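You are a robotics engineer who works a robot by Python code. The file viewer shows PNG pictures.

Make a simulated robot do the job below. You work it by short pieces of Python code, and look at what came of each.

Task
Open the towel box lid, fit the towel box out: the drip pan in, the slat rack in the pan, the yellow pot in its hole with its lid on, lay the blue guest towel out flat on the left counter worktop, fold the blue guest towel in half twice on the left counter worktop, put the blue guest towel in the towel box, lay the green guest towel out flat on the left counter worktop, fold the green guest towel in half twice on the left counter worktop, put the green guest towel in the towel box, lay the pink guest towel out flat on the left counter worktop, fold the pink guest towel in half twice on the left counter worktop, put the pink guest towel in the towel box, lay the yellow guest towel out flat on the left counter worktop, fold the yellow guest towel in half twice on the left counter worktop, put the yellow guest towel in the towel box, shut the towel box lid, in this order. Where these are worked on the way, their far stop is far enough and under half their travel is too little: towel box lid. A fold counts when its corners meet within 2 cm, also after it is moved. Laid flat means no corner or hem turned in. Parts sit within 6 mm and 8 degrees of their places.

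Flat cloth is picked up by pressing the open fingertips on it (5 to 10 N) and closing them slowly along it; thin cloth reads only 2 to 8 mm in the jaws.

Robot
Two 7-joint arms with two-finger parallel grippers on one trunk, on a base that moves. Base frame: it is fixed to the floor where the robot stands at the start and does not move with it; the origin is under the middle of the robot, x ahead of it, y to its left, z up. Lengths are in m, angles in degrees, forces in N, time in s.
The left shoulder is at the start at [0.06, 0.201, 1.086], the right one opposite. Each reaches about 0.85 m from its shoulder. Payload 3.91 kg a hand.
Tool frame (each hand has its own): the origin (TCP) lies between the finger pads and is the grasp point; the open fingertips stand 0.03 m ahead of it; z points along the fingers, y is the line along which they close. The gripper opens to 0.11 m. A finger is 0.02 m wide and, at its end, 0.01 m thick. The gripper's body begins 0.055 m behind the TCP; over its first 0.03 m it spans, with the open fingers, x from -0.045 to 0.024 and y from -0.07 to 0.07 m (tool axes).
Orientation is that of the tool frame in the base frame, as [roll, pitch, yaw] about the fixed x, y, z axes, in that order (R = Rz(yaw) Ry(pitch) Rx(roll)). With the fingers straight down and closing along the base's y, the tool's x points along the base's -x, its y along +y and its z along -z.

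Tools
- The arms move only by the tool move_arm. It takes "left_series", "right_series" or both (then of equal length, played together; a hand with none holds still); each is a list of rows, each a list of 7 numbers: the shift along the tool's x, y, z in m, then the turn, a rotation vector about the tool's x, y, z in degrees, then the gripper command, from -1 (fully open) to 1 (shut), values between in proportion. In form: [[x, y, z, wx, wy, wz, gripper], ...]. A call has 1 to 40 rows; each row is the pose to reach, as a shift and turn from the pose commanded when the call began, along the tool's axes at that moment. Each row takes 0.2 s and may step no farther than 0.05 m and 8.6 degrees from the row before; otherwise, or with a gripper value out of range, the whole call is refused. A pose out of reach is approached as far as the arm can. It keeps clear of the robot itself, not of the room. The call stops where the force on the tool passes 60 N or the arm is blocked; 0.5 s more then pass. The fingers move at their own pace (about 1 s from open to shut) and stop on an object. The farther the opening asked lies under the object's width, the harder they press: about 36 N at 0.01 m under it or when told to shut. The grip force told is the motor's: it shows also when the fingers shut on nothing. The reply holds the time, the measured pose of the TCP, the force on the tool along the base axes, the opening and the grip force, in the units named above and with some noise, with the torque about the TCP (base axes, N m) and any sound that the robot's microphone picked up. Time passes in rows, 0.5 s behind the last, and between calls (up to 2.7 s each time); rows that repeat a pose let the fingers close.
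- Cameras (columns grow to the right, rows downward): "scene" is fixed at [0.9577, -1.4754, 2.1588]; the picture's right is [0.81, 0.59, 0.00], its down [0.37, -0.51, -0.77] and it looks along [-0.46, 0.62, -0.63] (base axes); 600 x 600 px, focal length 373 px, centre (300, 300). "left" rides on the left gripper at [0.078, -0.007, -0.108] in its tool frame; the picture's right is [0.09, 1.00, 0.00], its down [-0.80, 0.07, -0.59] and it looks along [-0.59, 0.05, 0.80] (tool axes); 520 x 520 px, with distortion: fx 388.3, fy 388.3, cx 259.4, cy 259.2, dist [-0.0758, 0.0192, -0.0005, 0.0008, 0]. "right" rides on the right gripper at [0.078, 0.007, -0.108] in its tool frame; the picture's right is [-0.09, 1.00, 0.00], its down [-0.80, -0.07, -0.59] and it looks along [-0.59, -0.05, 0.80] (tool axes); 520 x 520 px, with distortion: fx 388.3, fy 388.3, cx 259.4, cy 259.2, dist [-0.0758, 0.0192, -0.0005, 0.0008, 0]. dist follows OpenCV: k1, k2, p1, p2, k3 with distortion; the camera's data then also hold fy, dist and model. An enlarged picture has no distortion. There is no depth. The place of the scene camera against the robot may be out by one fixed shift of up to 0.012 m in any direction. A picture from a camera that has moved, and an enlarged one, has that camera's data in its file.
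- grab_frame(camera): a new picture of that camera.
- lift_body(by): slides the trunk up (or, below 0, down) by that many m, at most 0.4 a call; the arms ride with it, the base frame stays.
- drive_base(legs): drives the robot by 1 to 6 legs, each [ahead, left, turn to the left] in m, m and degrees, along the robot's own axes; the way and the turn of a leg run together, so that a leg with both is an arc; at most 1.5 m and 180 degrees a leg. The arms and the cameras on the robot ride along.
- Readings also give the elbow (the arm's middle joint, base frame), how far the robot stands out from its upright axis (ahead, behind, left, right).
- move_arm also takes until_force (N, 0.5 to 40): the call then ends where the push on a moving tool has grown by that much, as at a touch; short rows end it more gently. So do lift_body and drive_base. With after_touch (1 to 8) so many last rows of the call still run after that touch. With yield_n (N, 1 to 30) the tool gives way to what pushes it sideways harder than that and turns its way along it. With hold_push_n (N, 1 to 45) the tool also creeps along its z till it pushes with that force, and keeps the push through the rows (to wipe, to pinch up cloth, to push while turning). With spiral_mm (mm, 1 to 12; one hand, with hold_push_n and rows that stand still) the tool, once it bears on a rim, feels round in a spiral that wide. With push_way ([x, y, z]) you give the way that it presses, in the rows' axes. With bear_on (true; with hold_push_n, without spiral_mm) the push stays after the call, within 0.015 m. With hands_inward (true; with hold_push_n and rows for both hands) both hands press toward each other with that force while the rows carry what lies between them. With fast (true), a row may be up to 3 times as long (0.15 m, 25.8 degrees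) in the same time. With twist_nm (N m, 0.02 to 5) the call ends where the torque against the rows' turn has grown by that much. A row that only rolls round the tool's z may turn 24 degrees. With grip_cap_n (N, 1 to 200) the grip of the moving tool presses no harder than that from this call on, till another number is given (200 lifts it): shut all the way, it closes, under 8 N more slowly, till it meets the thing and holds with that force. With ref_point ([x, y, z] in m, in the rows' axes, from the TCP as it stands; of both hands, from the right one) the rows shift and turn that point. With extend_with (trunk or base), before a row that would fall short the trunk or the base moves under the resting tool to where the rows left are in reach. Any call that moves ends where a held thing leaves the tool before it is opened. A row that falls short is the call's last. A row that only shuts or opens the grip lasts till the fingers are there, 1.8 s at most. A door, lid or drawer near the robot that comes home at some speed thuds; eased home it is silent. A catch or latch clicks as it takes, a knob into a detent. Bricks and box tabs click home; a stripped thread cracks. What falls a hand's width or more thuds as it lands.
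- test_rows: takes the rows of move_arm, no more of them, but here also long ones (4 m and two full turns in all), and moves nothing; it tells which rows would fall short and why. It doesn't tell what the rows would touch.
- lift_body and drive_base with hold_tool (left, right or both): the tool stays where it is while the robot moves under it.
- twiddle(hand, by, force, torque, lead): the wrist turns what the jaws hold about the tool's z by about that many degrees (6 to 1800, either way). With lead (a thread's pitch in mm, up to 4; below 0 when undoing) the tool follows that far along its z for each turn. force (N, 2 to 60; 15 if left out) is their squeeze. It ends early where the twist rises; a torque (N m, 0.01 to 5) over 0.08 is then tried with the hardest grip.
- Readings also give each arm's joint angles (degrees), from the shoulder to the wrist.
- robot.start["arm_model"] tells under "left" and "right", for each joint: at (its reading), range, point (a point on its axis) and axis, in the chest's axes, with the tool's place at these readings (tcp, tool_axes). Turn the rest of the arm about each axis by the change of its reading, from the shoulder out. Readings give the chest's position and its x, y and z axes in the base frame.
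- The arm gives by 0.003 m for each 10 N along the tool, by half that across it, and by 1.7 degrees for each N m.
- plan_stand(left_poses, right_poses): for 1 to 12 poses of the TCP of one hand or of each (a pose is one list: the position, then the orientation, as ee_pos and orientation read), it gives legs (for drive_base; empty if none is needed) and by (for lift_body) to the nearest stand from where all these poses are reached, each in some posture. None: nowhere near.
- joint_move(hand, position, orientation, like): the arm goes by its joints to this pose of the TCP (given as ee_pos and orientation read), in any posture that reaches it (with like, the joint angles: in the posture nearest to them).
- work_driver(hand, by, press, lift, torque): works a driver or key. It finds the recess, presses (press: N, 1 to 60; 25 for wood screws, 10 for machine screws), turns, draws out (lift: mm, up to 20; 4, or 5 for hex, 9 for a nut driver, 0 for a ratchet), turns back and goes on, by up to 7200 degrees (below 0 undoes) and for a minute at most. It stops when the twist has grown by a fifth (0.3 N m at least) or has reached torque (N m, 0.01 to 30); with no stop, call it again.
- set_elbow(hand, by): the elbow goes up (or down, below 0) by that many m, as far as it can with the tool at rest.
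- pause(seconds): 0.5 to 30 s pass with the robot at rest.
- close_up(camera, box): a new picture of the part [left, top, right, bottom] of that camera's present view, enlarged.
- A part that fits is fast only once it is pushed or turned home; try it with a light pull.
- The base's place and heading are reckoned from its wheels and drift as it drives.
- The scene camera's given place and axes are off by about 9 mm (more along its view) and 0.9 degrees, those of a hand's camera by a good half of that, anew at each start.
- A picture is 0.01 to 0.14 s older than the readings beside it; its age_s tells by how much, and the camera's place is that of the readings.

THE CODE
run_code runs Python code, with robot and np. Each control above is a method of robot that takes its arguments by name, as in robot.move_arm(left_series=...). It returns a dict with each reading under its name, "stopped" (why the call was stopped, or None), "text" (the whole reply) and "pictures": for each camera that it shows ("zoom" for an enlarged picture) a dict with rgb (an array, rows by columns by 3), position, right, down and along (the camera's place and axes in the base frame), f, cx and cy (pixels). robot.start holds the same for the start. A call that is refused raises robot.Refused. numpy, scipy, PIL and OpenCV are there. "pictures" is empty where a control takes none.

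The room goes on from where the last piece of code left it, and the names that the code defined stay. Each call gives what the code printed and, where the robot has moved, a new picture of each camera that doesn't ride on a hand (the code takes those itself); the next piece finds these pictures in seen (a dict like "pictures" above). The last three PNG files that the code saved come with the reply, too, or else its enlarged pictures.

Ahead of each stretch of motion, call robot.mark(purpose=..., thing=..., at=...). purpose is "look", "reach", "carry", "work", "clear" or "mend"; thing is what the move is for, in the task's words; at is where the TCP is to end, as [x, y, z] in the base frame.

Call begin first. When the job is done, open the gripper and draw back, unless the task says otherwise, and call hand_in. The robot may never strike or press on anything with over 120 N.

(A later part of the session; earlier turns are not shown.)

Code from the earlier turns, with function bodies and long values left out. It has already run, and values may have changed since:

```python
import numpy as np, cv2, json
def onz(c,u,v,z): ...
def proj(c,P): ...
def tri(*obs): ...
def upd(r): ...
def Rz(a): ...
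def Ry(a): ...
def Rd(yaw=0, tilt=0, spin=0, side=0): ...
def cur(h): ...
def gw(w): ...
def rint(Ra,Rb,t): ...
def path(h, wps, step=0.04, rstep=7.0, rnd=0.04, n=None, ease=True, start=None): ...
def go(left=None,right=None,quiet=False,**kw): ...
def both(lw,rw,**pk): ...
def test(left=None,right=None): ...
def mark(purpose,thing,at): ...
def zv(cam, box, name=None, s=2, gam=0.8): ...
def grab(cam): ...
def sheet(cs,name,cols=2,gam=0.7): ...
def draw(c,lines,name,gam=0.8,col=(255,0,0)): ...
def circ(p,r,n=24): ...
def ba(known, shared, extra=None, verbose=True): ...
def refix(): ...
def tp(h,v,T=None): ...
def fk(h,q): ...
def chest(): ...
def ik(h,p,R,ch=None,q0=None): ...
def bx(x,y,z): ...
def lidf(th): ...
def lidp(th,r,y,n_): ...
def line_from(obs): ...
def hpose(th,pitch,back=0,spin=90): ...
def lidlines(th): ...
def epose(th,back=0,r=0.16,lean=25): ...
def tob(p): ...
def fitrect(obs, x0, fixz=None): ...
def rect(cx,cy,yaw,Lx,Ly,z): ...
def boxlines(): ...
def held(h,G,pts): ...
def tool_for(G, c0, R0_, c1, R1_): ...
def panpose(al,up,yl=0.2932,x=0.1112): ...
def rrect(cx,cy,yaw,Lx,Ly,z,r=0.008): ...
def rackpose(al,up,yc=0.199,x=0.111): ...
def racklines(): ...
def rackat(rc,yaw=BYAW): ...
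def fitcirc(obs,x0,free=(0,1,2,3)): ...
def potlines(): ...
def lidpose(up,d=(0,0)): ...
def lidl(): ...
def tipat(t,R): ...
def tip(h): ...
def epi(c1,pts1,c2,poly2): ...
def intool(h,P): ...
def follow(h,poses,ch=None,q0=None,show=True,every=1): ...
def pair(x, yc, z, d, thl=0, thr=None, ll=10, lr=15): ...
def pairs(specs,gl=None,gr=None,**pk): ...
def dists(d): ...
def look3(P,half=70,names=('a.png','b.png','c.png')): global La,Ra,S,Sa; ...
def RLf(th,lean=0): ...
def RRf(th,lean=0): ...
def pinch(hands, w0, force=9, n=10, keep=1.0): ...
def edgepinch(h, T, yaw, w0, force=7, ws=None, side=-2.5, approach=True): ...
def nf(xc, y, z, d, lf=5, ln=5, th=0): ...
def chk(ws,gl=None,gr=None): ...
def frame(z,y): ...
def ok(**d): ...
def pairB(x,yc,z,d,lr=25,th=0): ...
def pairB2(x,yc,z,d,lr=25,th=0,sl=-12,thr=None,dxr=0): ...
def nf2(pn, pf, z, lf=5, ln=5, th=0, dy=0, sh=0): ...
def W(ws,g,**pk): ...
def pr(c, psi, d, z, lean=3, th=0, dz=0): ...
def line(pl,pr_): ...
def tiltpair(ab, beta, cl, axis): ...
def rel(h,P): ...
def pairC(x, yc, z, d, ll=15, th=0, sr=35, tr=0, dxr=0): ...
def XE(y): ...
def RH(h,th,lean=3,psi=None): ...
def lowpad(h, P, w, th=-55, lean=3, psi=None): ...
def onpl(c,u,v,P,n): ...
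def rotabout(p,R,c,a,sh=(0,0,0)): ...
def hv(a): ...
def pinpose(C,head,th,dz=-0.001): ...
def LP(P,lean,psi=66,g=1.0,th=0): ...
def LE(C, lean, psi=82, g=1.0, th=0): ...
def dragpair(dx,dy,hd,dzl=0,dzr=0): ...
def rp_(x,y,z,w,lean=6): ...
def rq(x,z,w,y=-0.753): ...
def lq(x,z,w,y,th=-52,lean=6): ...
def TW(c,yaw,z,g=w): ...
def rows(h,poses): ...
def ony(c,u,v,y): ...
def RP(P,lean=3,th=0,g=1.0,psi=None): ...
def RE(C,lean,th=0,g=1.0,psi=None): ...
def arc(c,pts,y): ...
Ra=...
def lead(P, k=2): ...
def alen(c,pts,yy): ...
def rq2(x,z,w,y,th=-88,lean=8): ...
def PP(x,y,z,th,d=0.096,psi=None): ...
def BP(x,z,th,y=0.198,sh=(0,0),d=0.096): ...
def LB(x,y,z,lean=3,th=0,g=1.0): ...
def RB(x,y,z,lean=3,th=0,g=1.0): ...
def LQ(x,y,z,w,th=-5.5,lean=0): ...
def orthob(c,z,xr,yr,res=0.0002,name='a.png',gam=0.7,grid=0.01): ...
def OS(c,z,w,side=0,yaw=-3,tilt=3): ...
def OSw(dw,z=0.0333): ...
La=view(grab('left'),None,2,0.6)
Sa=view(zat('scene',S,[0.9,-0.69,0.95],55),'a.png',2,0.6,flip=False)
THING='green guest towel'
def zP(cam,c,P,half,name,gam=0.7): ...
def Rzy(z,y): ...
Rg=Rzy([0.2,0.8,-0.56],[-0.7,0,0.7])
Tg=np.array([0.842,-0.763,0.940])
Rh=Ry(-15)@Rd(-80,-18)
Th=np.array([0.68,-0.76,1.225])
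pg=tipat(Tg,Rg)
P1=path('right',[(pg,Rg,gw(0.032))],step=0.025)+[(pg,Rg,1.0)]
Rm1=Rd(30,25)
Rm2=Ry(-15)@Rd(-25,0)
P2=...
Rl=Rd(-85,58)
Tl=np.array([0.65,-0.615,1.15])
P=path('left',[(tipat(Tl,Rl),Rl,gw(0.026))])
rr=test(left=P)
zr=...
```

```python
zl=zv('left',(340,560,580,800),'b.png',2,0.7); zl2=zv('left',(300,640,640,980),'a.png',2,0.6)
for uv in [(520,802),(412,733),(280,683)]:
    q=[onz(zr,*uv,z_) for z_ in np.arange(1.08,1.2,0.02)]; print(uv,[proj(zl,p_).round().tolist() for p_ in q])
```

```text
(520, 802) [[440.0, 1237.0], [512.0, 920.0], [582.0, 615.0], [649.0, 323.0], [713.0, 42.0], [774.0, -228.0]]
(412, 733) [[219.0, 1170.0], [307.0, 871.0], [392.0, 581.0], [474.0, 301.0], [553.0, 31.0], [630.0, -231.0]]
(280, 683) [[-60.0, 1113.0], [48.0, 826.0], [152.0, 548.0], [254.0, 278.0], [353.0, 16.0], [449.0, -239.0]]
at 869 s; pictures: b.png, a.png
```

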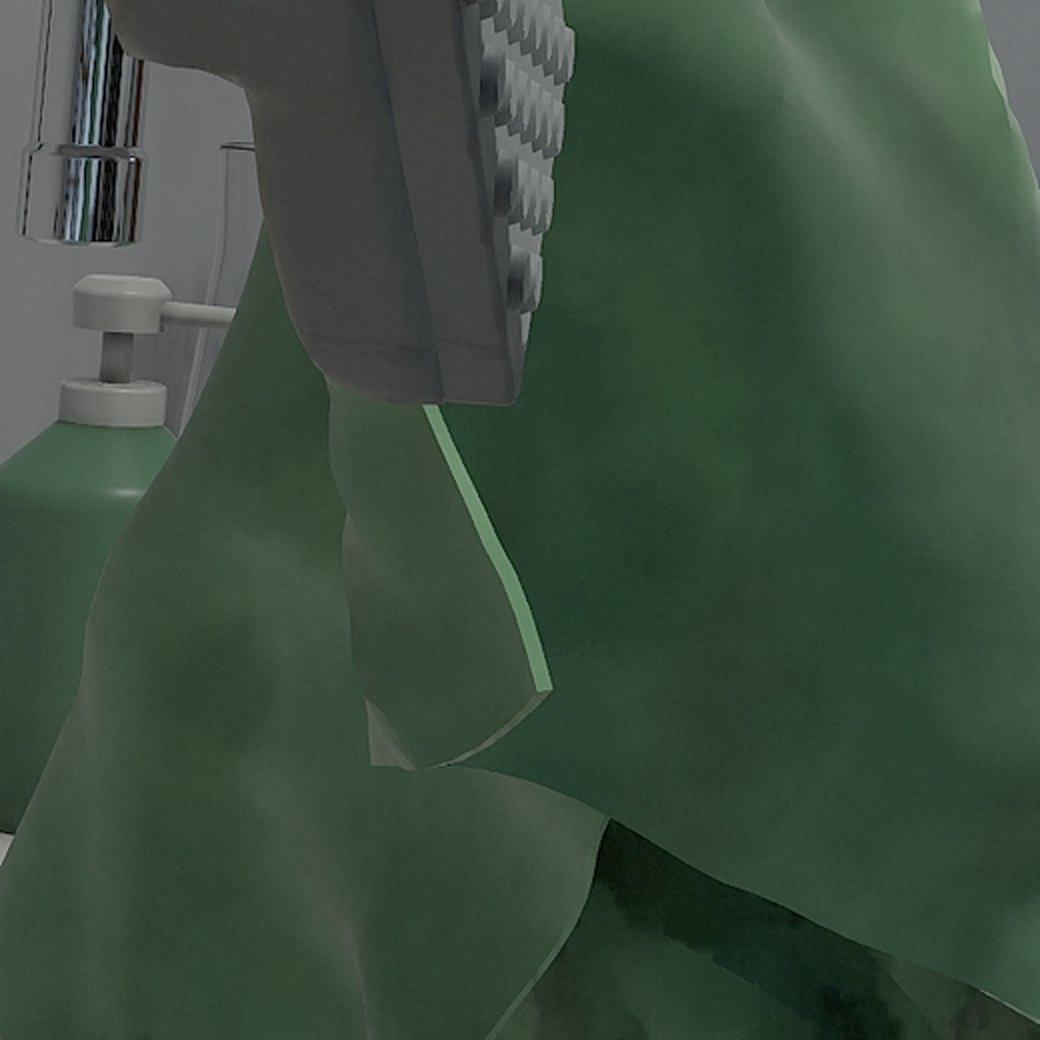

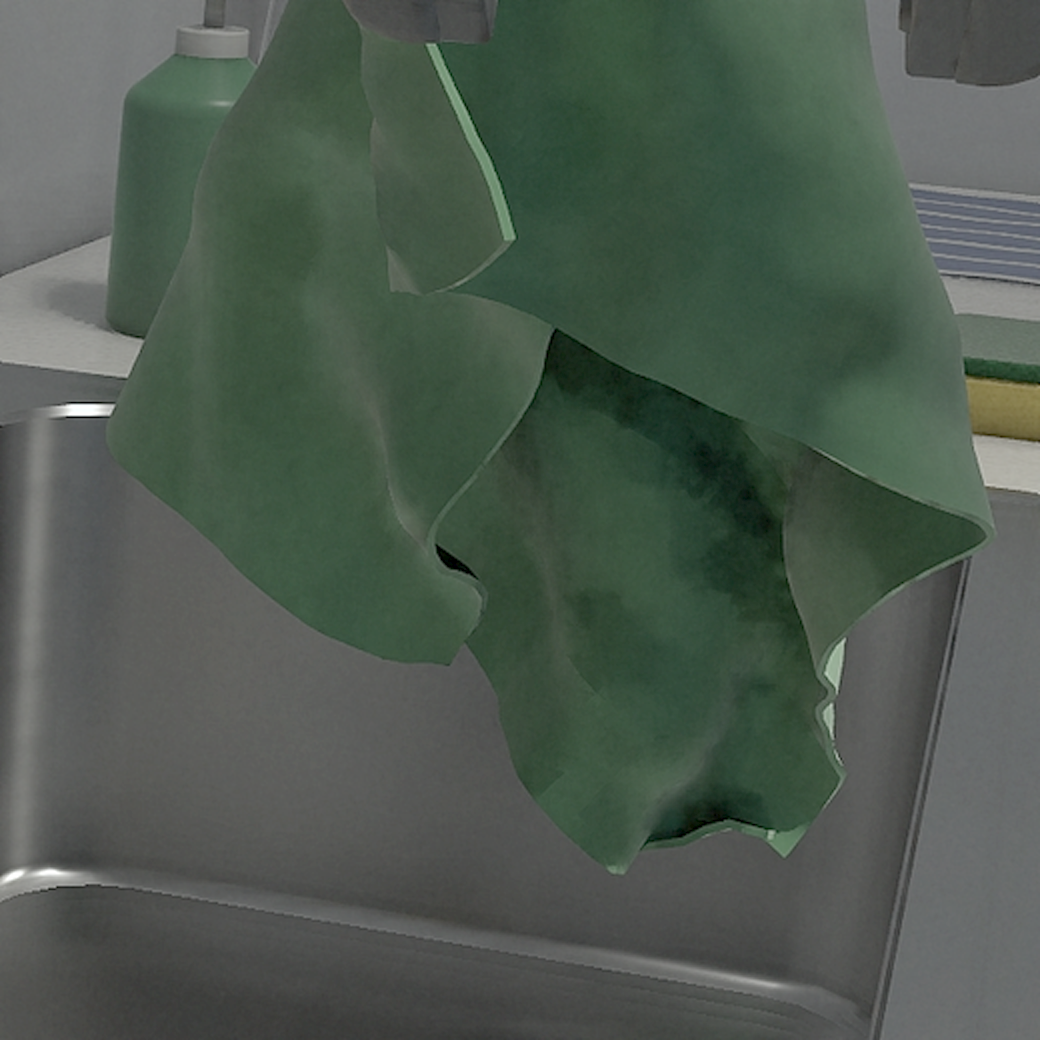

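```python
C,res=tri((zl,546,690),(zr,521,803)); print(C,res)
print('top hem'); Tt=epi(zl,[(528,625),(508,570),(470,490),(431,408)],zr,[(521,803),(475,782),(412,733),(345,718),(280,683),(300,600),(385,400)])
print('low hem'); Tb=epi(zl,[(505,728),(470,755),(425,768)],zr,[(521,803),(505,765),(465,718),(440,650),(428,585)])
for nm,T in (('top',Tt),('low',Tb)):
    for q in T: print(nm,((q-C)*1000).round(1))
```

```text
[ 0.6746 -0.6821  1.1149] [0.0007, 0.0007]
top hem
(528, 625) [492. 790.] [ 0.6773 -0.684   1.1189] [0.0, 0.0]
(508, 570) [475. 782.] [ 0.6792 -0.6852  1.1223] [0.0, 0.0]
(470, 490) [442. 757.] [ 0.683  -0.6885  1.1271] [0.0001, 0.0001]
(431, 408) [405. 731.] [ 0.6872 -0.6916  1.1322] [0.0, 0.0]
low hem
(505, 728) [490. 747.] [ 0.679  -0.6879  1.111 ] [0.0, 0.0]
(470, 755) [475. 729.] [ 0.6817 -0.6895  1.1085] [0.0, 0.0]
(425, 768) [449. 673.] [ 0.6863 -0.6958  1.1059] [0.0, 0.0]
top [ 2.7 -1.9  4. ]
top [ 4.6 -3.1  7.4]
top [ 8.5 -6.3 12.2]
top [12.6 -9.5 17.4]
low [ 4.5 -5.8 -3.9]
low [ 7.1 -7.4 -6.3]
low [ 11.7 -13.7  -8.9]
at 869 s; pictures: none, as the robot has not moved
```

```python
def earpose(C,R,w,back=0,dx=0.008,dz=0.018,dy=0):
    return (tipat(np.array(C)-dx*R[:,0]+(dz-back)*R[:,2]+dy*R[:,1],R),R,gw(w))
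Rl=Rd(-48,55)
P=path('left',[earpose(C,Rl,0.02,0.045),earpose(C,Rl,0.02,0.015),earpose(C,Rl,0.02)],step=0.025,rnd=0.015); rr=test(left=P)
if 'every row' in rr['text']:
    mark('reach',THING,P[-1][0]); go(left=P)
    zl=zv('left',(380,480,680,780),'b.png',2,0.7); zr=zv('right',(400,740,700,1040),'c.png',2,0.6)
```

```text
every row is in reach
t=871.6 stop=None
 l p=[0.6706, -0.6783, 1.1279] o=[-179.8, 55.1, 132.4] F=[0.0, 0.5, 0.4] M=[0.0, 0.02, -0.03] w=0.0198 gf=0.0 q=[-78.2, 39.5, -98.5, 121.5, -92.9, -63.1, 70.2]
  >> left joints allow a turn about the tool's z of: [250.0, -100.0]
at 872 s; pictures: scene, b.png, c.png
```

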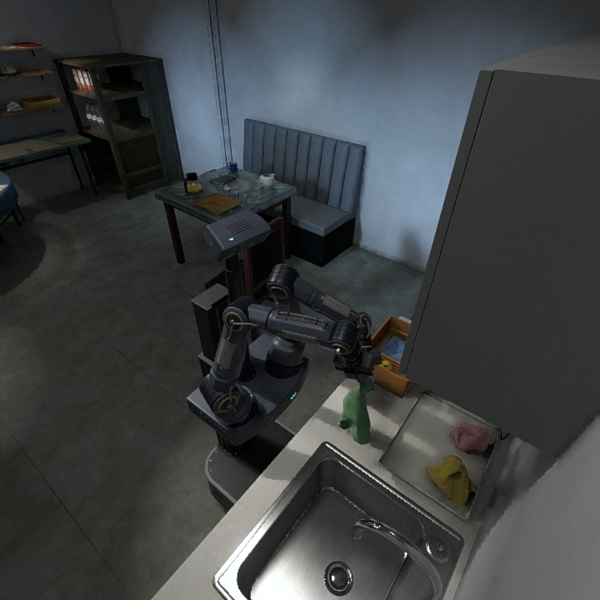

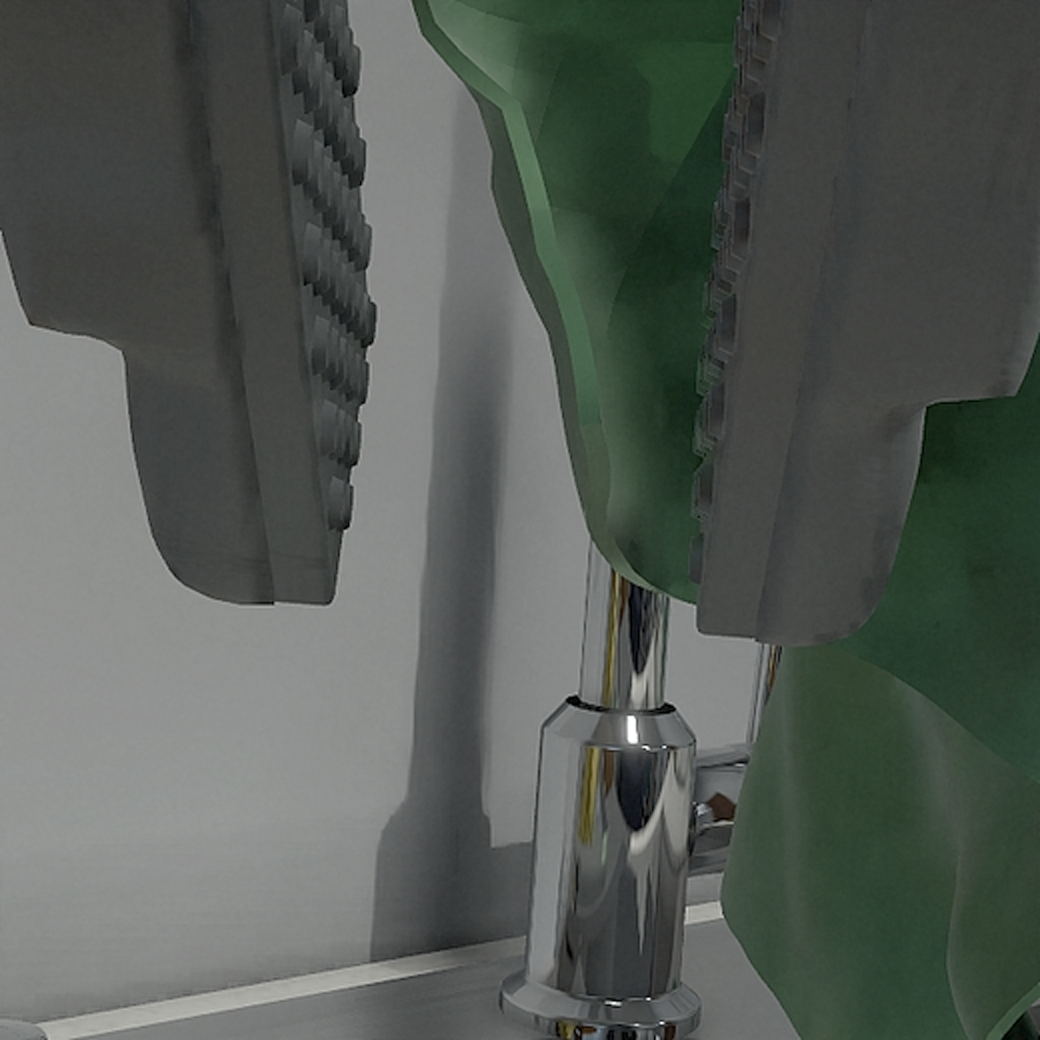

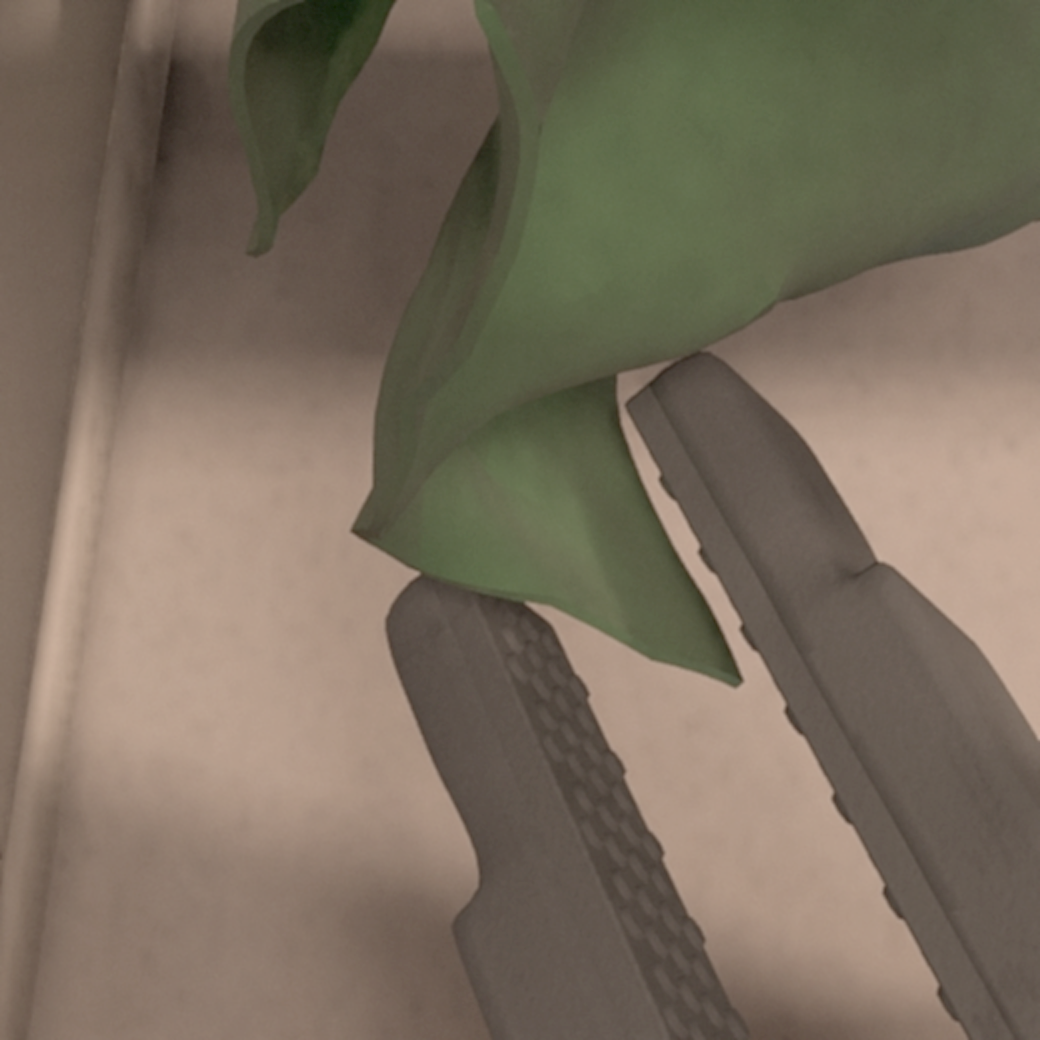

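```python
p,R=cur('left'); mark('reach',THING,p)
r=go(left=[(p+R[:,1]*0.0,R,1.0)])
RLh=Ry(-15)@Rd(-88,18); TLh=np.array([0.67,-0.64,1.265])
pr0,Rr0=cur('right'); Rr1=Ry(-10)@Rd(-70,-35); Tr1=np.array([0.675,-0.745,1.185])
Rlm=rint(R,RLh,0.5)
d=both([(tipat([0.675,-0.645,1.19],Rlm),Rlm,1.0),(tipat(TLh,RLh),RLh,1.0)],[(tipat([0.68,-0.765,1.21],rint(Rr0,Rr1,0.5)),rint(Rr0,Rr1,0.5),1.0),(tipat(Tr1,Rr1),Rr1,1.0)])
print([round(np.linalg.norm((a[0]+0.03*a[1][:,2])-(b[0]+0.03*b[1][:,2])),3) for a,b in zip(d['left'],d['right'])])
rr=test(**d)
if 'every row' in rr['text'] and r['left_width']>0.0007:
    mark('carry',THING,d['left'][-1][0]); go(**d)
    p,R=cur('right'); g=gw(0.026)
    Ra1=Rd(-10,10,0,40); Ra2=Rd(40,35,0,25); Ra3=Rd(85,55)
    P=[(p,R,g)]*2+path('right',[(p-0.05*R[:,2]+[0,-0.02,0],R,g),(tipat([0.66,-0.84,1.19],Ra1),Ra1,g),(tipat([0.66,-0.86,1.15],Ra2),Ra2,g),(tipat([0.66,-0.85,1.10],Ra3),Ra3,g)],start=(p,R,g),rstep=8)
    rr=test(right=P); print(len(P))
    if 'every row' in rr['text']:
        mark('reach',THING,P[-1][0]); go(right=P); look3([0.67,-0.68,1.1],60)
```

```text
t=872.5 stop=None
 l p=[0.6705, -0.6779, 1.1282] o=[-179.8, 55.0, 132.4] F=[-0.3, 0.5, 0.2] M=[0.0, -0.02, 0.01] w=0.0018 gf=36.3 q=[-78.3, 39.5, -98.6, 121.4, -93.1, -63.2, 70.4]
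  >> left joints allow a turn about the tool's z of: [250.0, -100.0]
[np.float64(0.123), np.float64(0.114), np.float64(0.112), np.float64(0.113), np.float64(0.114), np.float64(0.116), np.float64(0.121), np.float64(0.128), np.float64(0.132)]
every row is in reach
t=874.7 stop=None
 l p=[0.6621, -0.6311, 1.2918] o=[164.2, 17.5, 87.3] F=[0.0, -2.2, -2.6] M=[0.04, -0.01, 0.04] w=0.0018 gf=35.8 q=[-76.4, 39.8, -107.9, 76.2, -136.3, -96.3, 71.4]
 r p=[0.6761, -0.7598, 1.2111] o=[169.0, -31.5, 115.8] F=[0.0, 2.8, 2.6] M=[0.07, 0.03, 0.04] w=0.0022 gf=35.8 q=[-57.7, 36.6, -52.1, 72.5, 41.6, 86.1, 73.2]
  >> left joints allow a turn about the tool's z of: [260.0, -110.0] | right joints allow a turn about the tool's z of: [110.0, -260.0]
every row is in reach
25
t=880.6 stop=None
 r p=[0.6576, -0.874, 1.1168] o=[-179.9, 55.0, -94.7] F=[0.1, 0.6, -0.4] M=[-0.03, 0.02, 0.02] w=0.0263 gf=0.1 q=[-25.7, 21.7, -31.6, 102.1, 50.5, 69.3, -115.2]
  >> right joints allow a turn about the tool's z of: [300.0, -60.0]
at 882 s; pictures: scene, a.png, b.png, c.png
```

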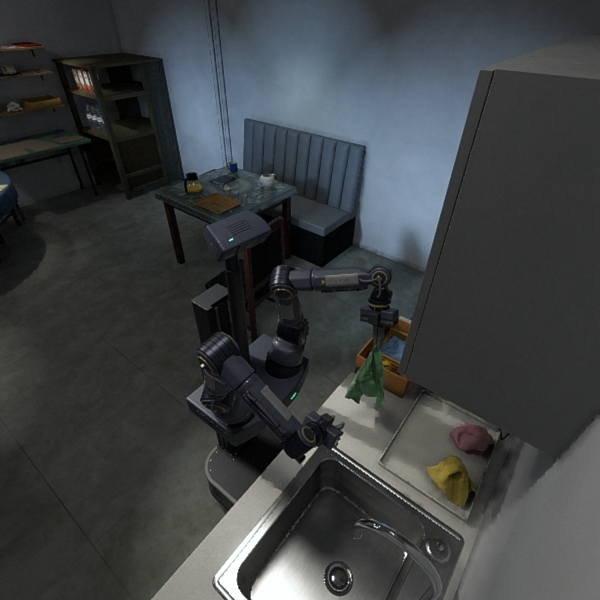

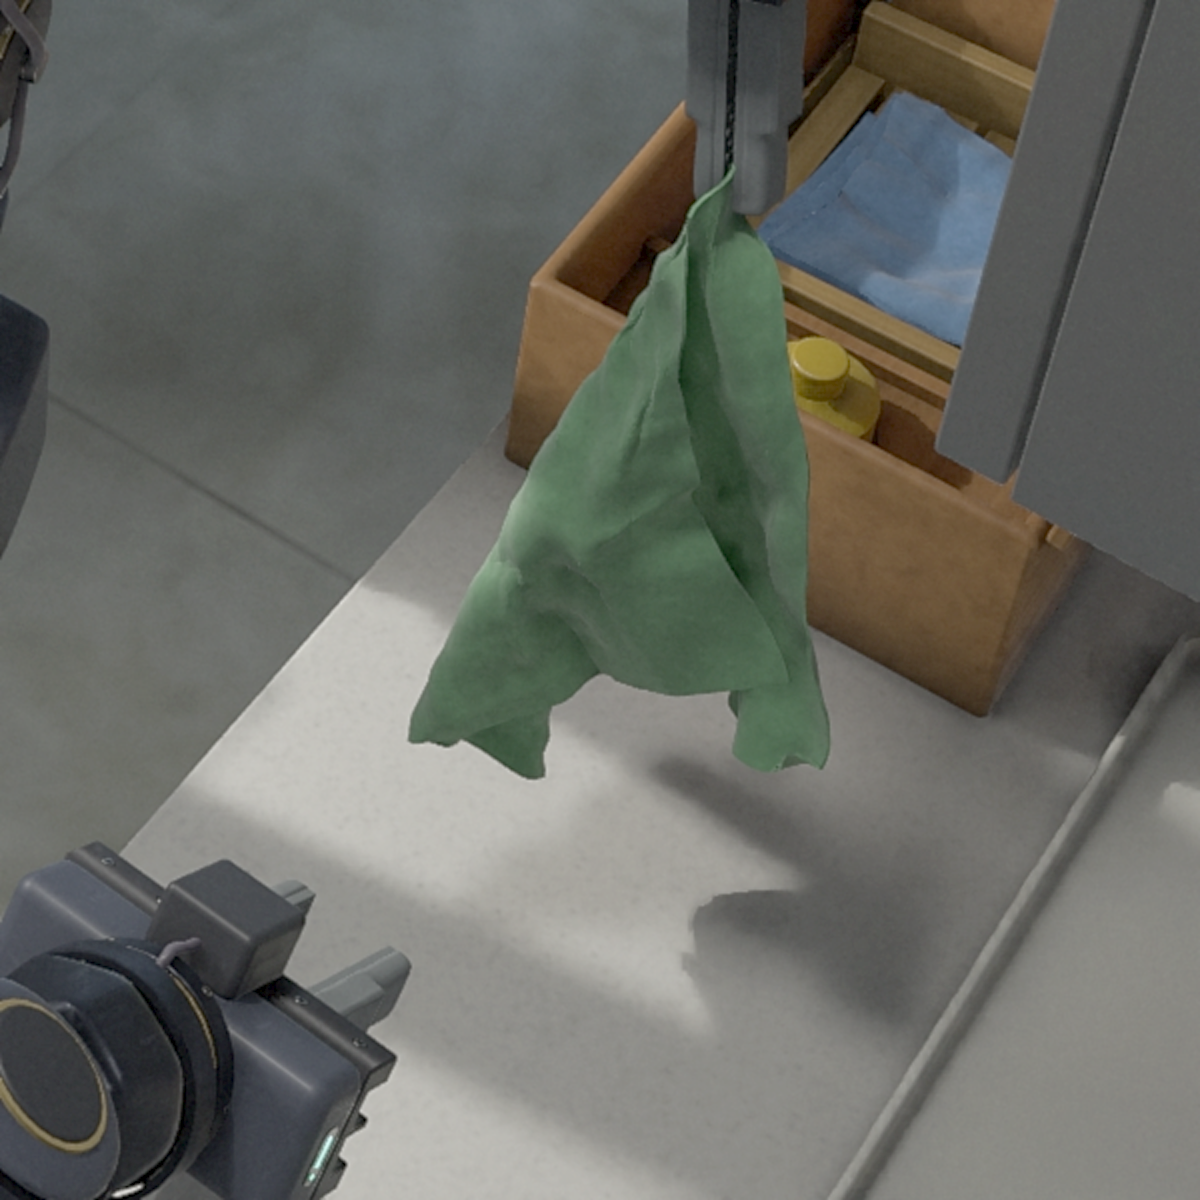

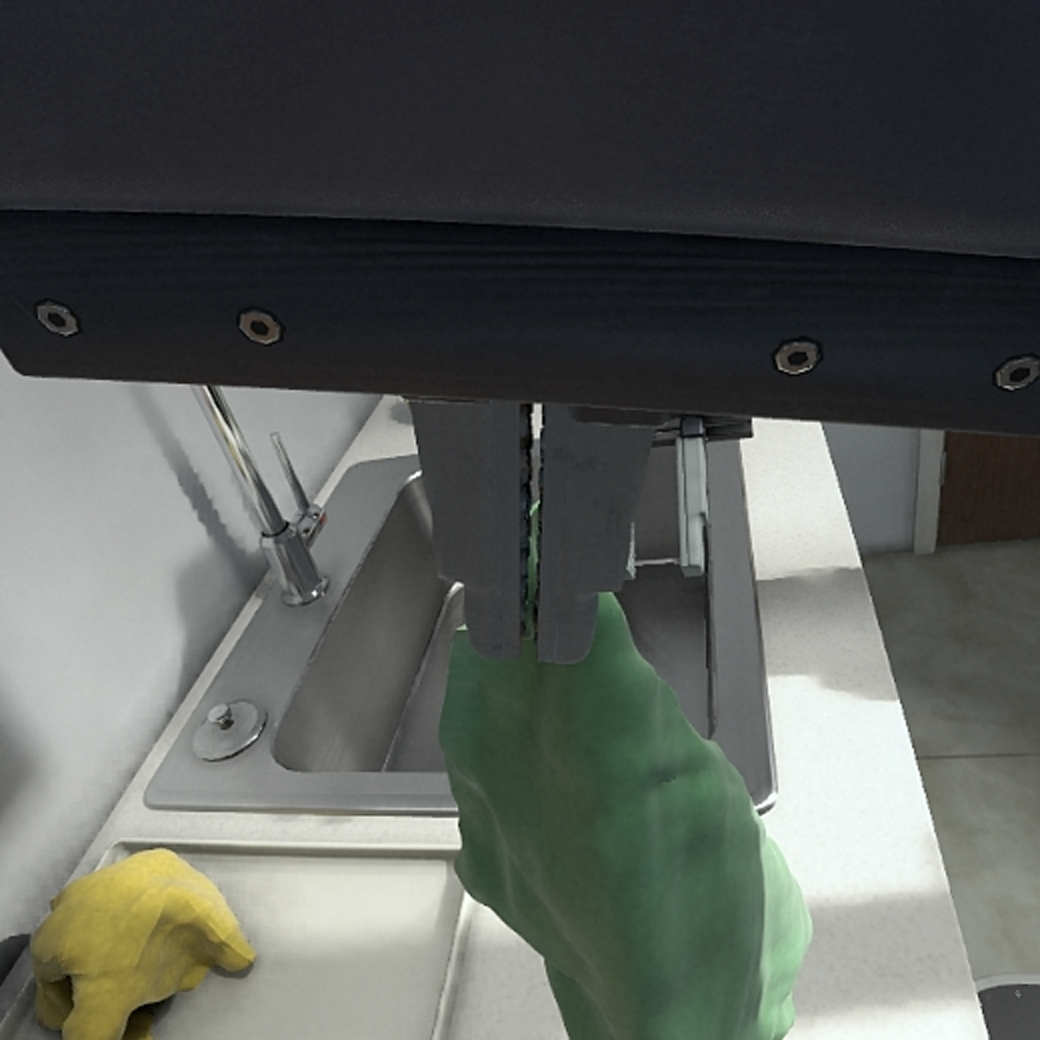

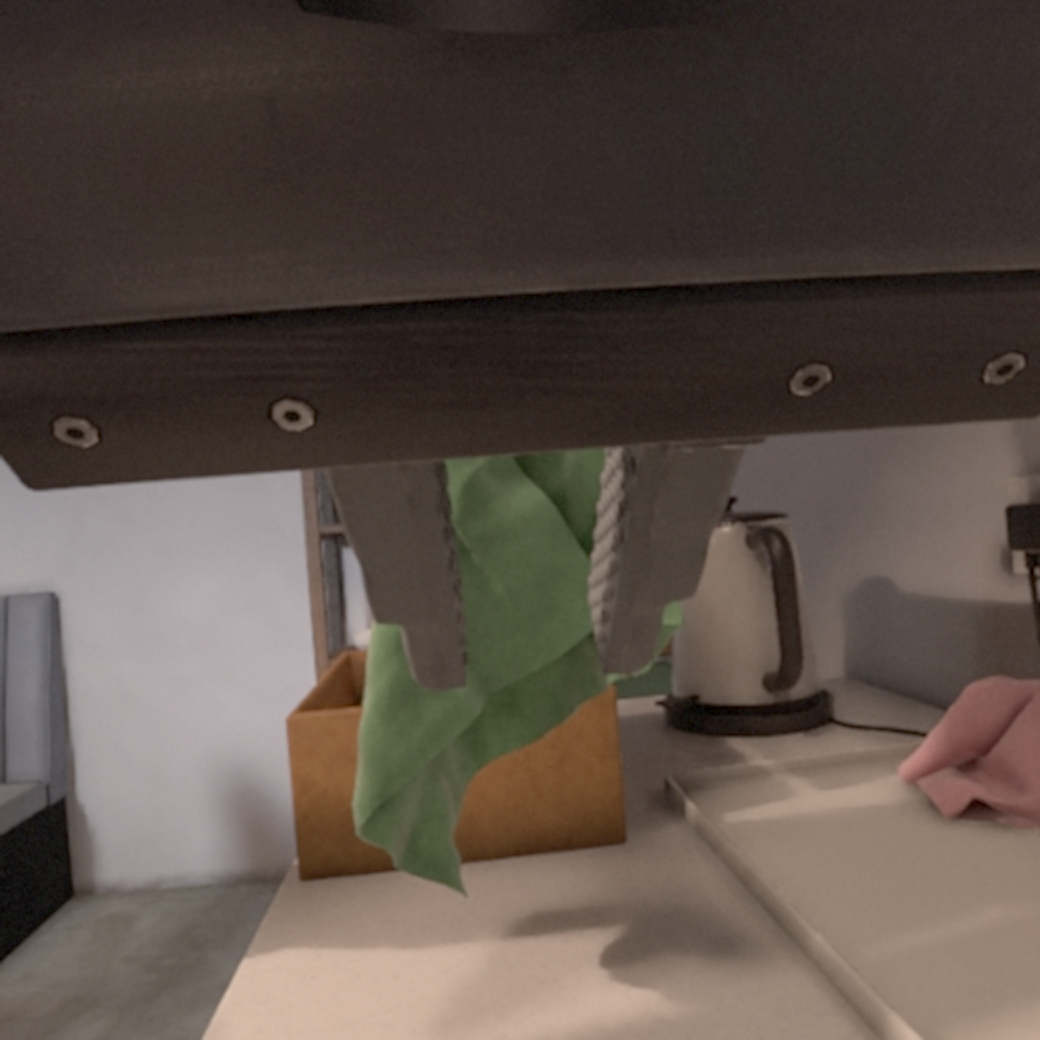

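```python
look3([0.69,-0.68,1.1],35)
zl=zv('left',(380,540,660,820),'b.png',2,0.7); zr=zv('right',(440,430,760,750),'c.png',2,0.6)
for z_ in (1.04,1.07,1.10,1.13):
    q=onz(La,455,630,z_); print(q.round(3),proj(Sa,q).round(),proj(zr,q).round())
```

```text
[ 0.799 -0.889  1.04 ] [ 541. 1882.] [2907. 1597.]
[ 0.784 -0.855  1.07 ] [ 575. 1607.] [2104.  955.]
[ 0.769 -0.822  1.1  ] [ 609. 1335.] [1552.  514.]
[ 0.754 -0.789  1.13 ] [ 643. 1068.] [1148.  191.]
at 882 s; pictures: a.png, b.png, c.png
```

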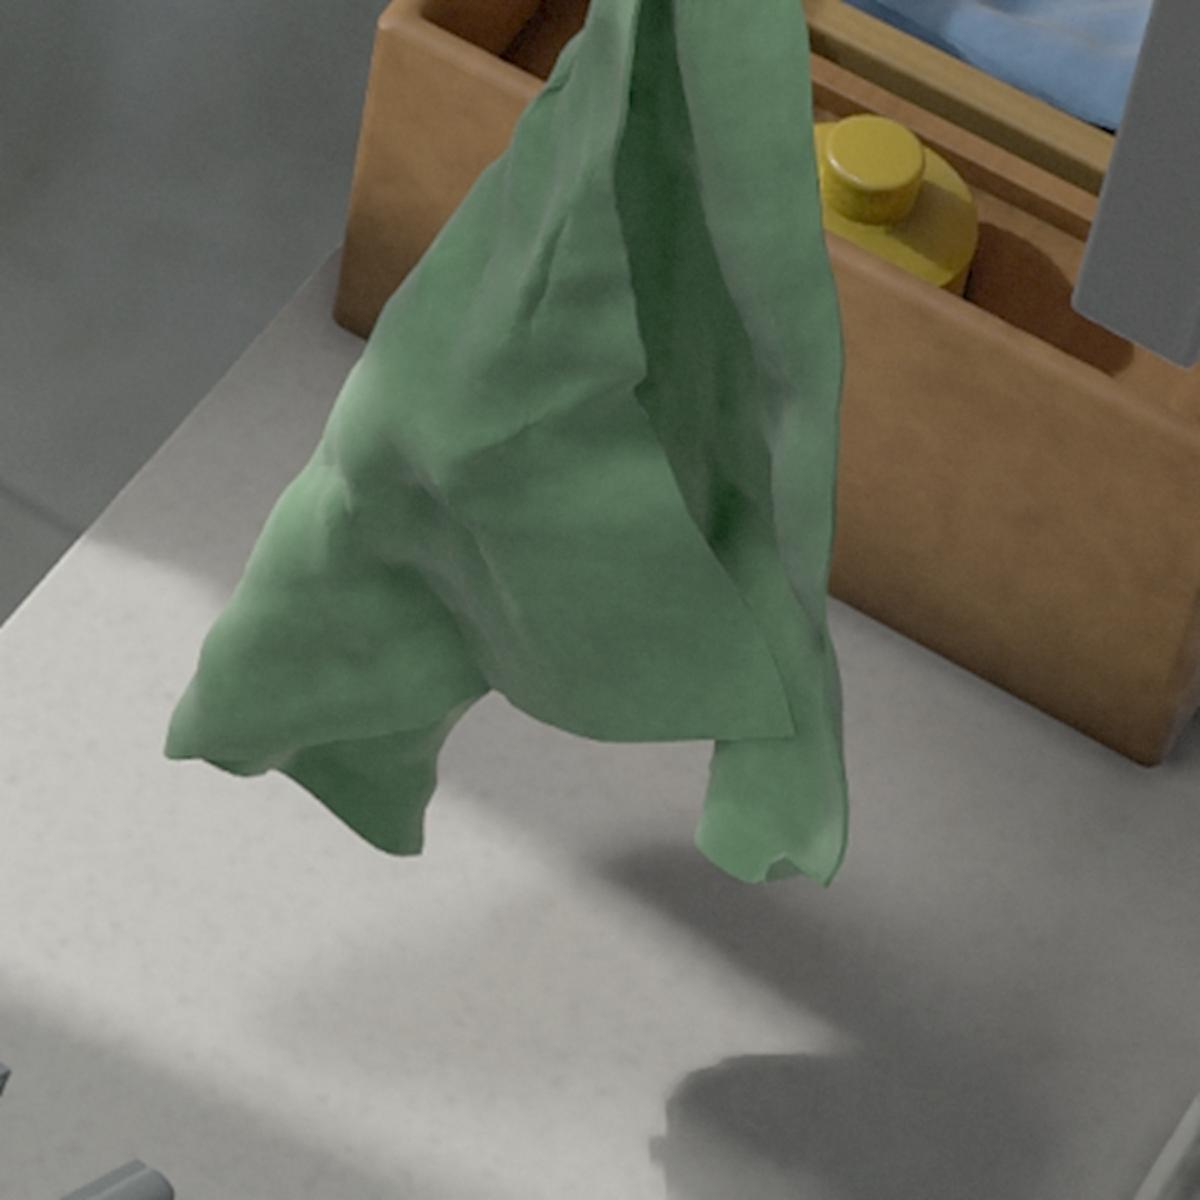

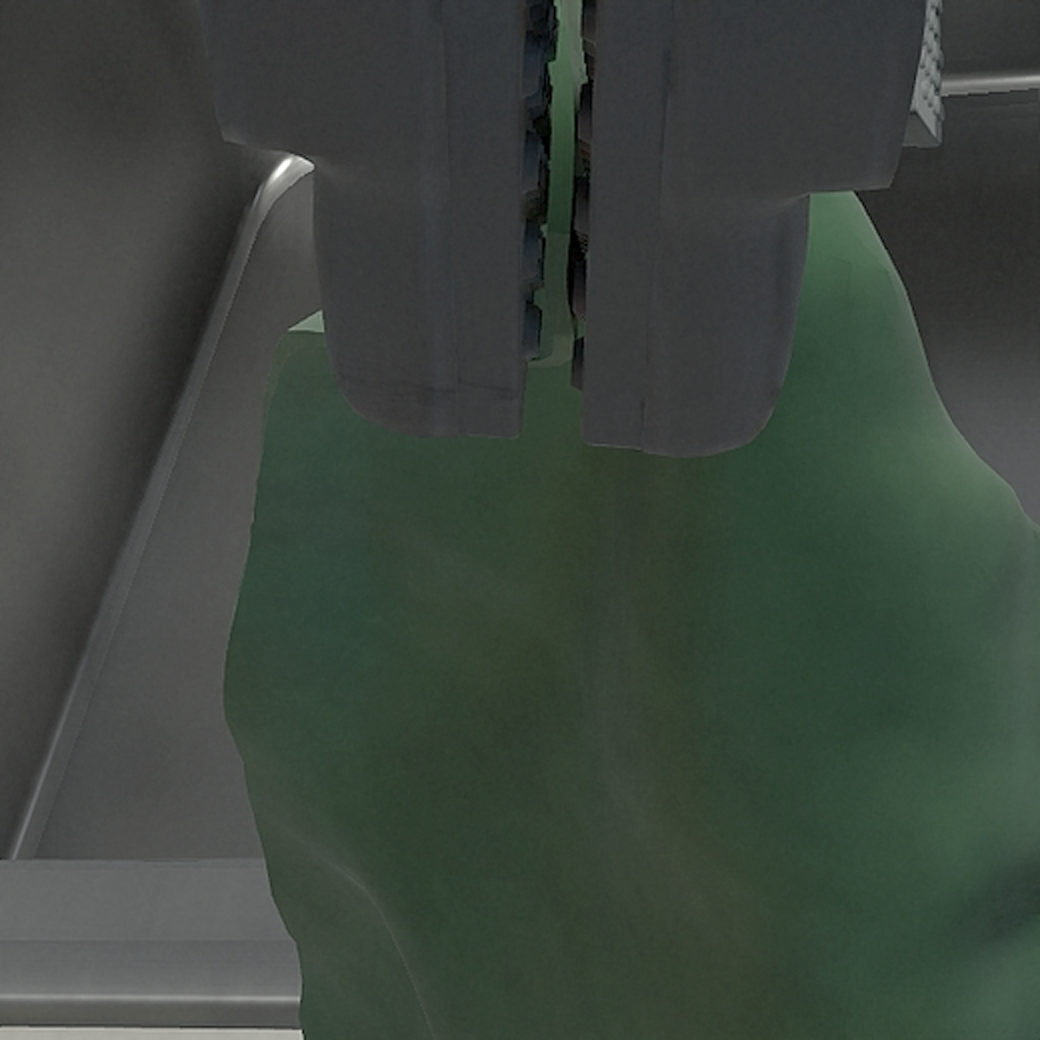

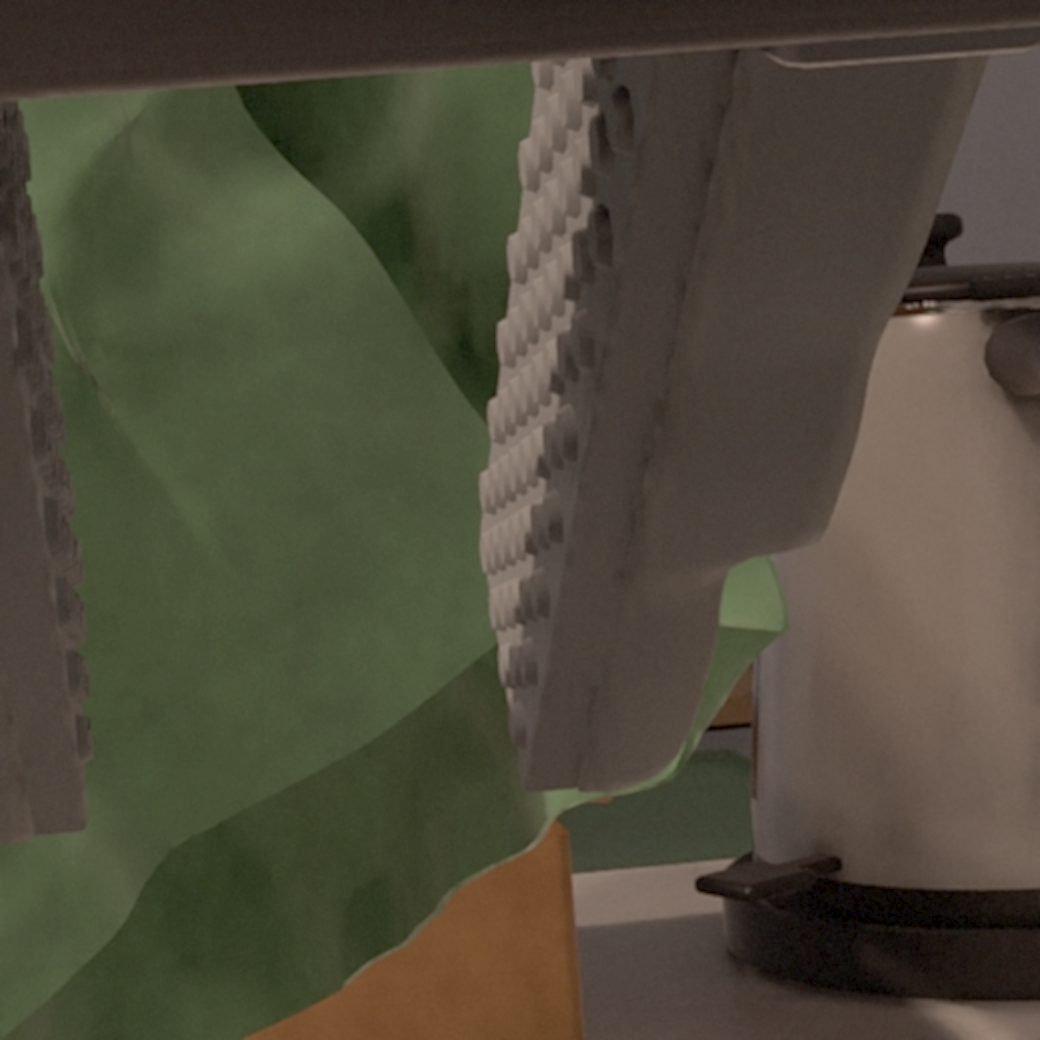

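```python
C,res=tri((Sa,792,737),(zr,590,580)); print(C,res,C-tip('left'))
Tt=epi(Sa,[(765,640),(720,555),(680,490)],zr,[(590,580),(490,430),(345,215),(275,145),(237,88)])
Tb=epi(Sa,[(720,741),(620,742),(540,720)],zr,[(590,580),(495,648),(350,755),(175,848),(120,930)])
for nm,T in (('top',Tt),('low',Tb)):
    for q in T: print(nm,((q-C)*1000).round(1))
print('bottom',tri((Sa,420,852),(Ra,465,895)))
p,R=cur('left'); T0=tip('left')
for a,z_ in ((-55,1.26),(-70,1.25),(-70,1.235)):
    R2=Rz(a)@R; rr=test(left=path('left',[(tipat([0.66,-0.63,z_],R2),R2,1.0)])); print(a,z_,ik('left',tipat([0.66,-0.63,z_],R2),R2)[:2])
```

```text
[ 0.7304 -0.6719  1.0853] [0.0029, 0.0029] [ 0.0609 -0.0316 -0.1795]
(765, 640) [528. 487.] [ 0.7213 -0.6664  1.0997] [0.0, 0.0]
(720, 555) [435. 348.] [ 0.7092 -0.6687  1.1201] [0.0002, 0.0002]
(680, 490) [365. 245.] [ 0.6997 -0.6711  1.1353] [0.0002, 0.0002]
(720, 741) [574. 592.] [ 0.7222 -0.6837  1.0863] [0.0, 0.0]
(620, 742) [455. 678.] [ 0.7041 -0.6891  1.0772] [0.0001, 0.0001]
(540, 720) [320. 771.] [ 0.6858 -0.6862  1.0663] [0.0001, 0.0001]
top [-9.1  5.5 14.4]
top [-21.2   3.2  34.8]
top [-30.8   0.7  50. ]
low [ -8.2 -11.8   1. ]
low [-26.3 -17.3  -8.1]
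low [-44.6 -14.3 -19. ]
bottom (array([ 0.6515, -0.6543,  0.959 ]), [0.0029, 0.0029])
every row is in reach
-55 1.26 (array([ -49.7656,   29.2197,  -69.0157,   60.1949, -149.1105, -112.    ,   30.6924]), 0.010663358602921615)
every row is in reach
-70 1.25 (array([ -36.5456,   25.5751,  -42.8504,   58.099 , -161.    , -112.    ,   24.5688]), 3.2668414814139686)
every row is in reach
-70 1.235 (array([ -41.6314,   28.5425,  -54.1451,   60.3654, -156.4459, -112.    ,   19.5723]), 0.020660424070590894)
at 882 s; pictures: scene
```

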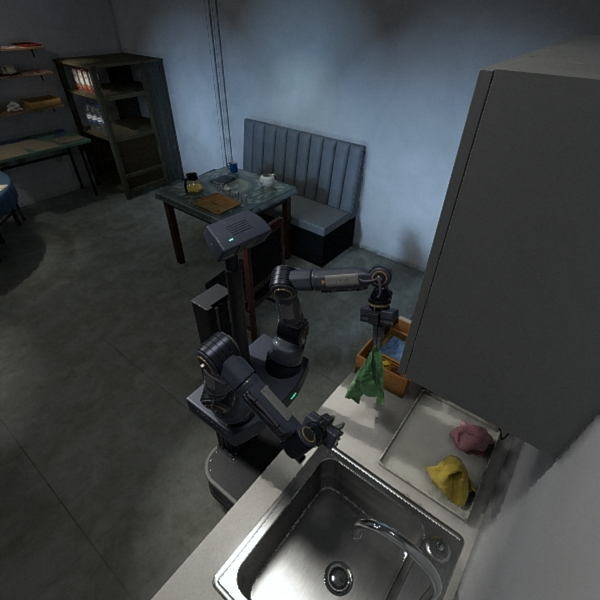

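```python
R2=Ry(-12)@Rz(-80)@R; T2=np.array([0.67,-0.62,1.25])
Rr=Rd(105,55); Tr=np.array([0.665,-0.765,1.105])
d=both([(tipat(T2,R2),R2,1.0)],[(tipat(Tr,Rr),Rr,gw(0.026))],rstep=6)
rr=test(**d)
if 'every row' in rr['text']:
    mark('reach',THING,d['right'][-1][0]); go(**d); upd(robot.pause(seconds=1.0)); look3([0.66,-0.68,1.1],45)
```

```text
every row is in reach
t=885.4 stop=None
 l p=[0.6717, -0.6101, 1.2779] o=[162.5, 5.8, 6.8] F=[-0.6, 0.3, 0.2] M=[-0.03, -0.09, 0.09] w=0.0018 gf=36.2 q=[-53.8, 31.7, -76.3, 62.0, -150.2, -109.2, -0.3]
 r p=[0.6713, -0.7876, 1.1225] o=[179.9, 54.9, -75.0] F=[0.0, 0.9, -0.8] M=[-0.01, 0.03, 0.05] w=0.0263 gf=0.0 q=[-28.6, 35.0, -24.7, 86.5, 48.9, 80.3, -115.1]
  >> left joints allow a turn about the tool's z of: [180.0, -180.0] | right joints allow a turn about the tool's z of: [300.0, -60.0]
at 888 s; pictures: scene, a.png, b.png, c.png
```

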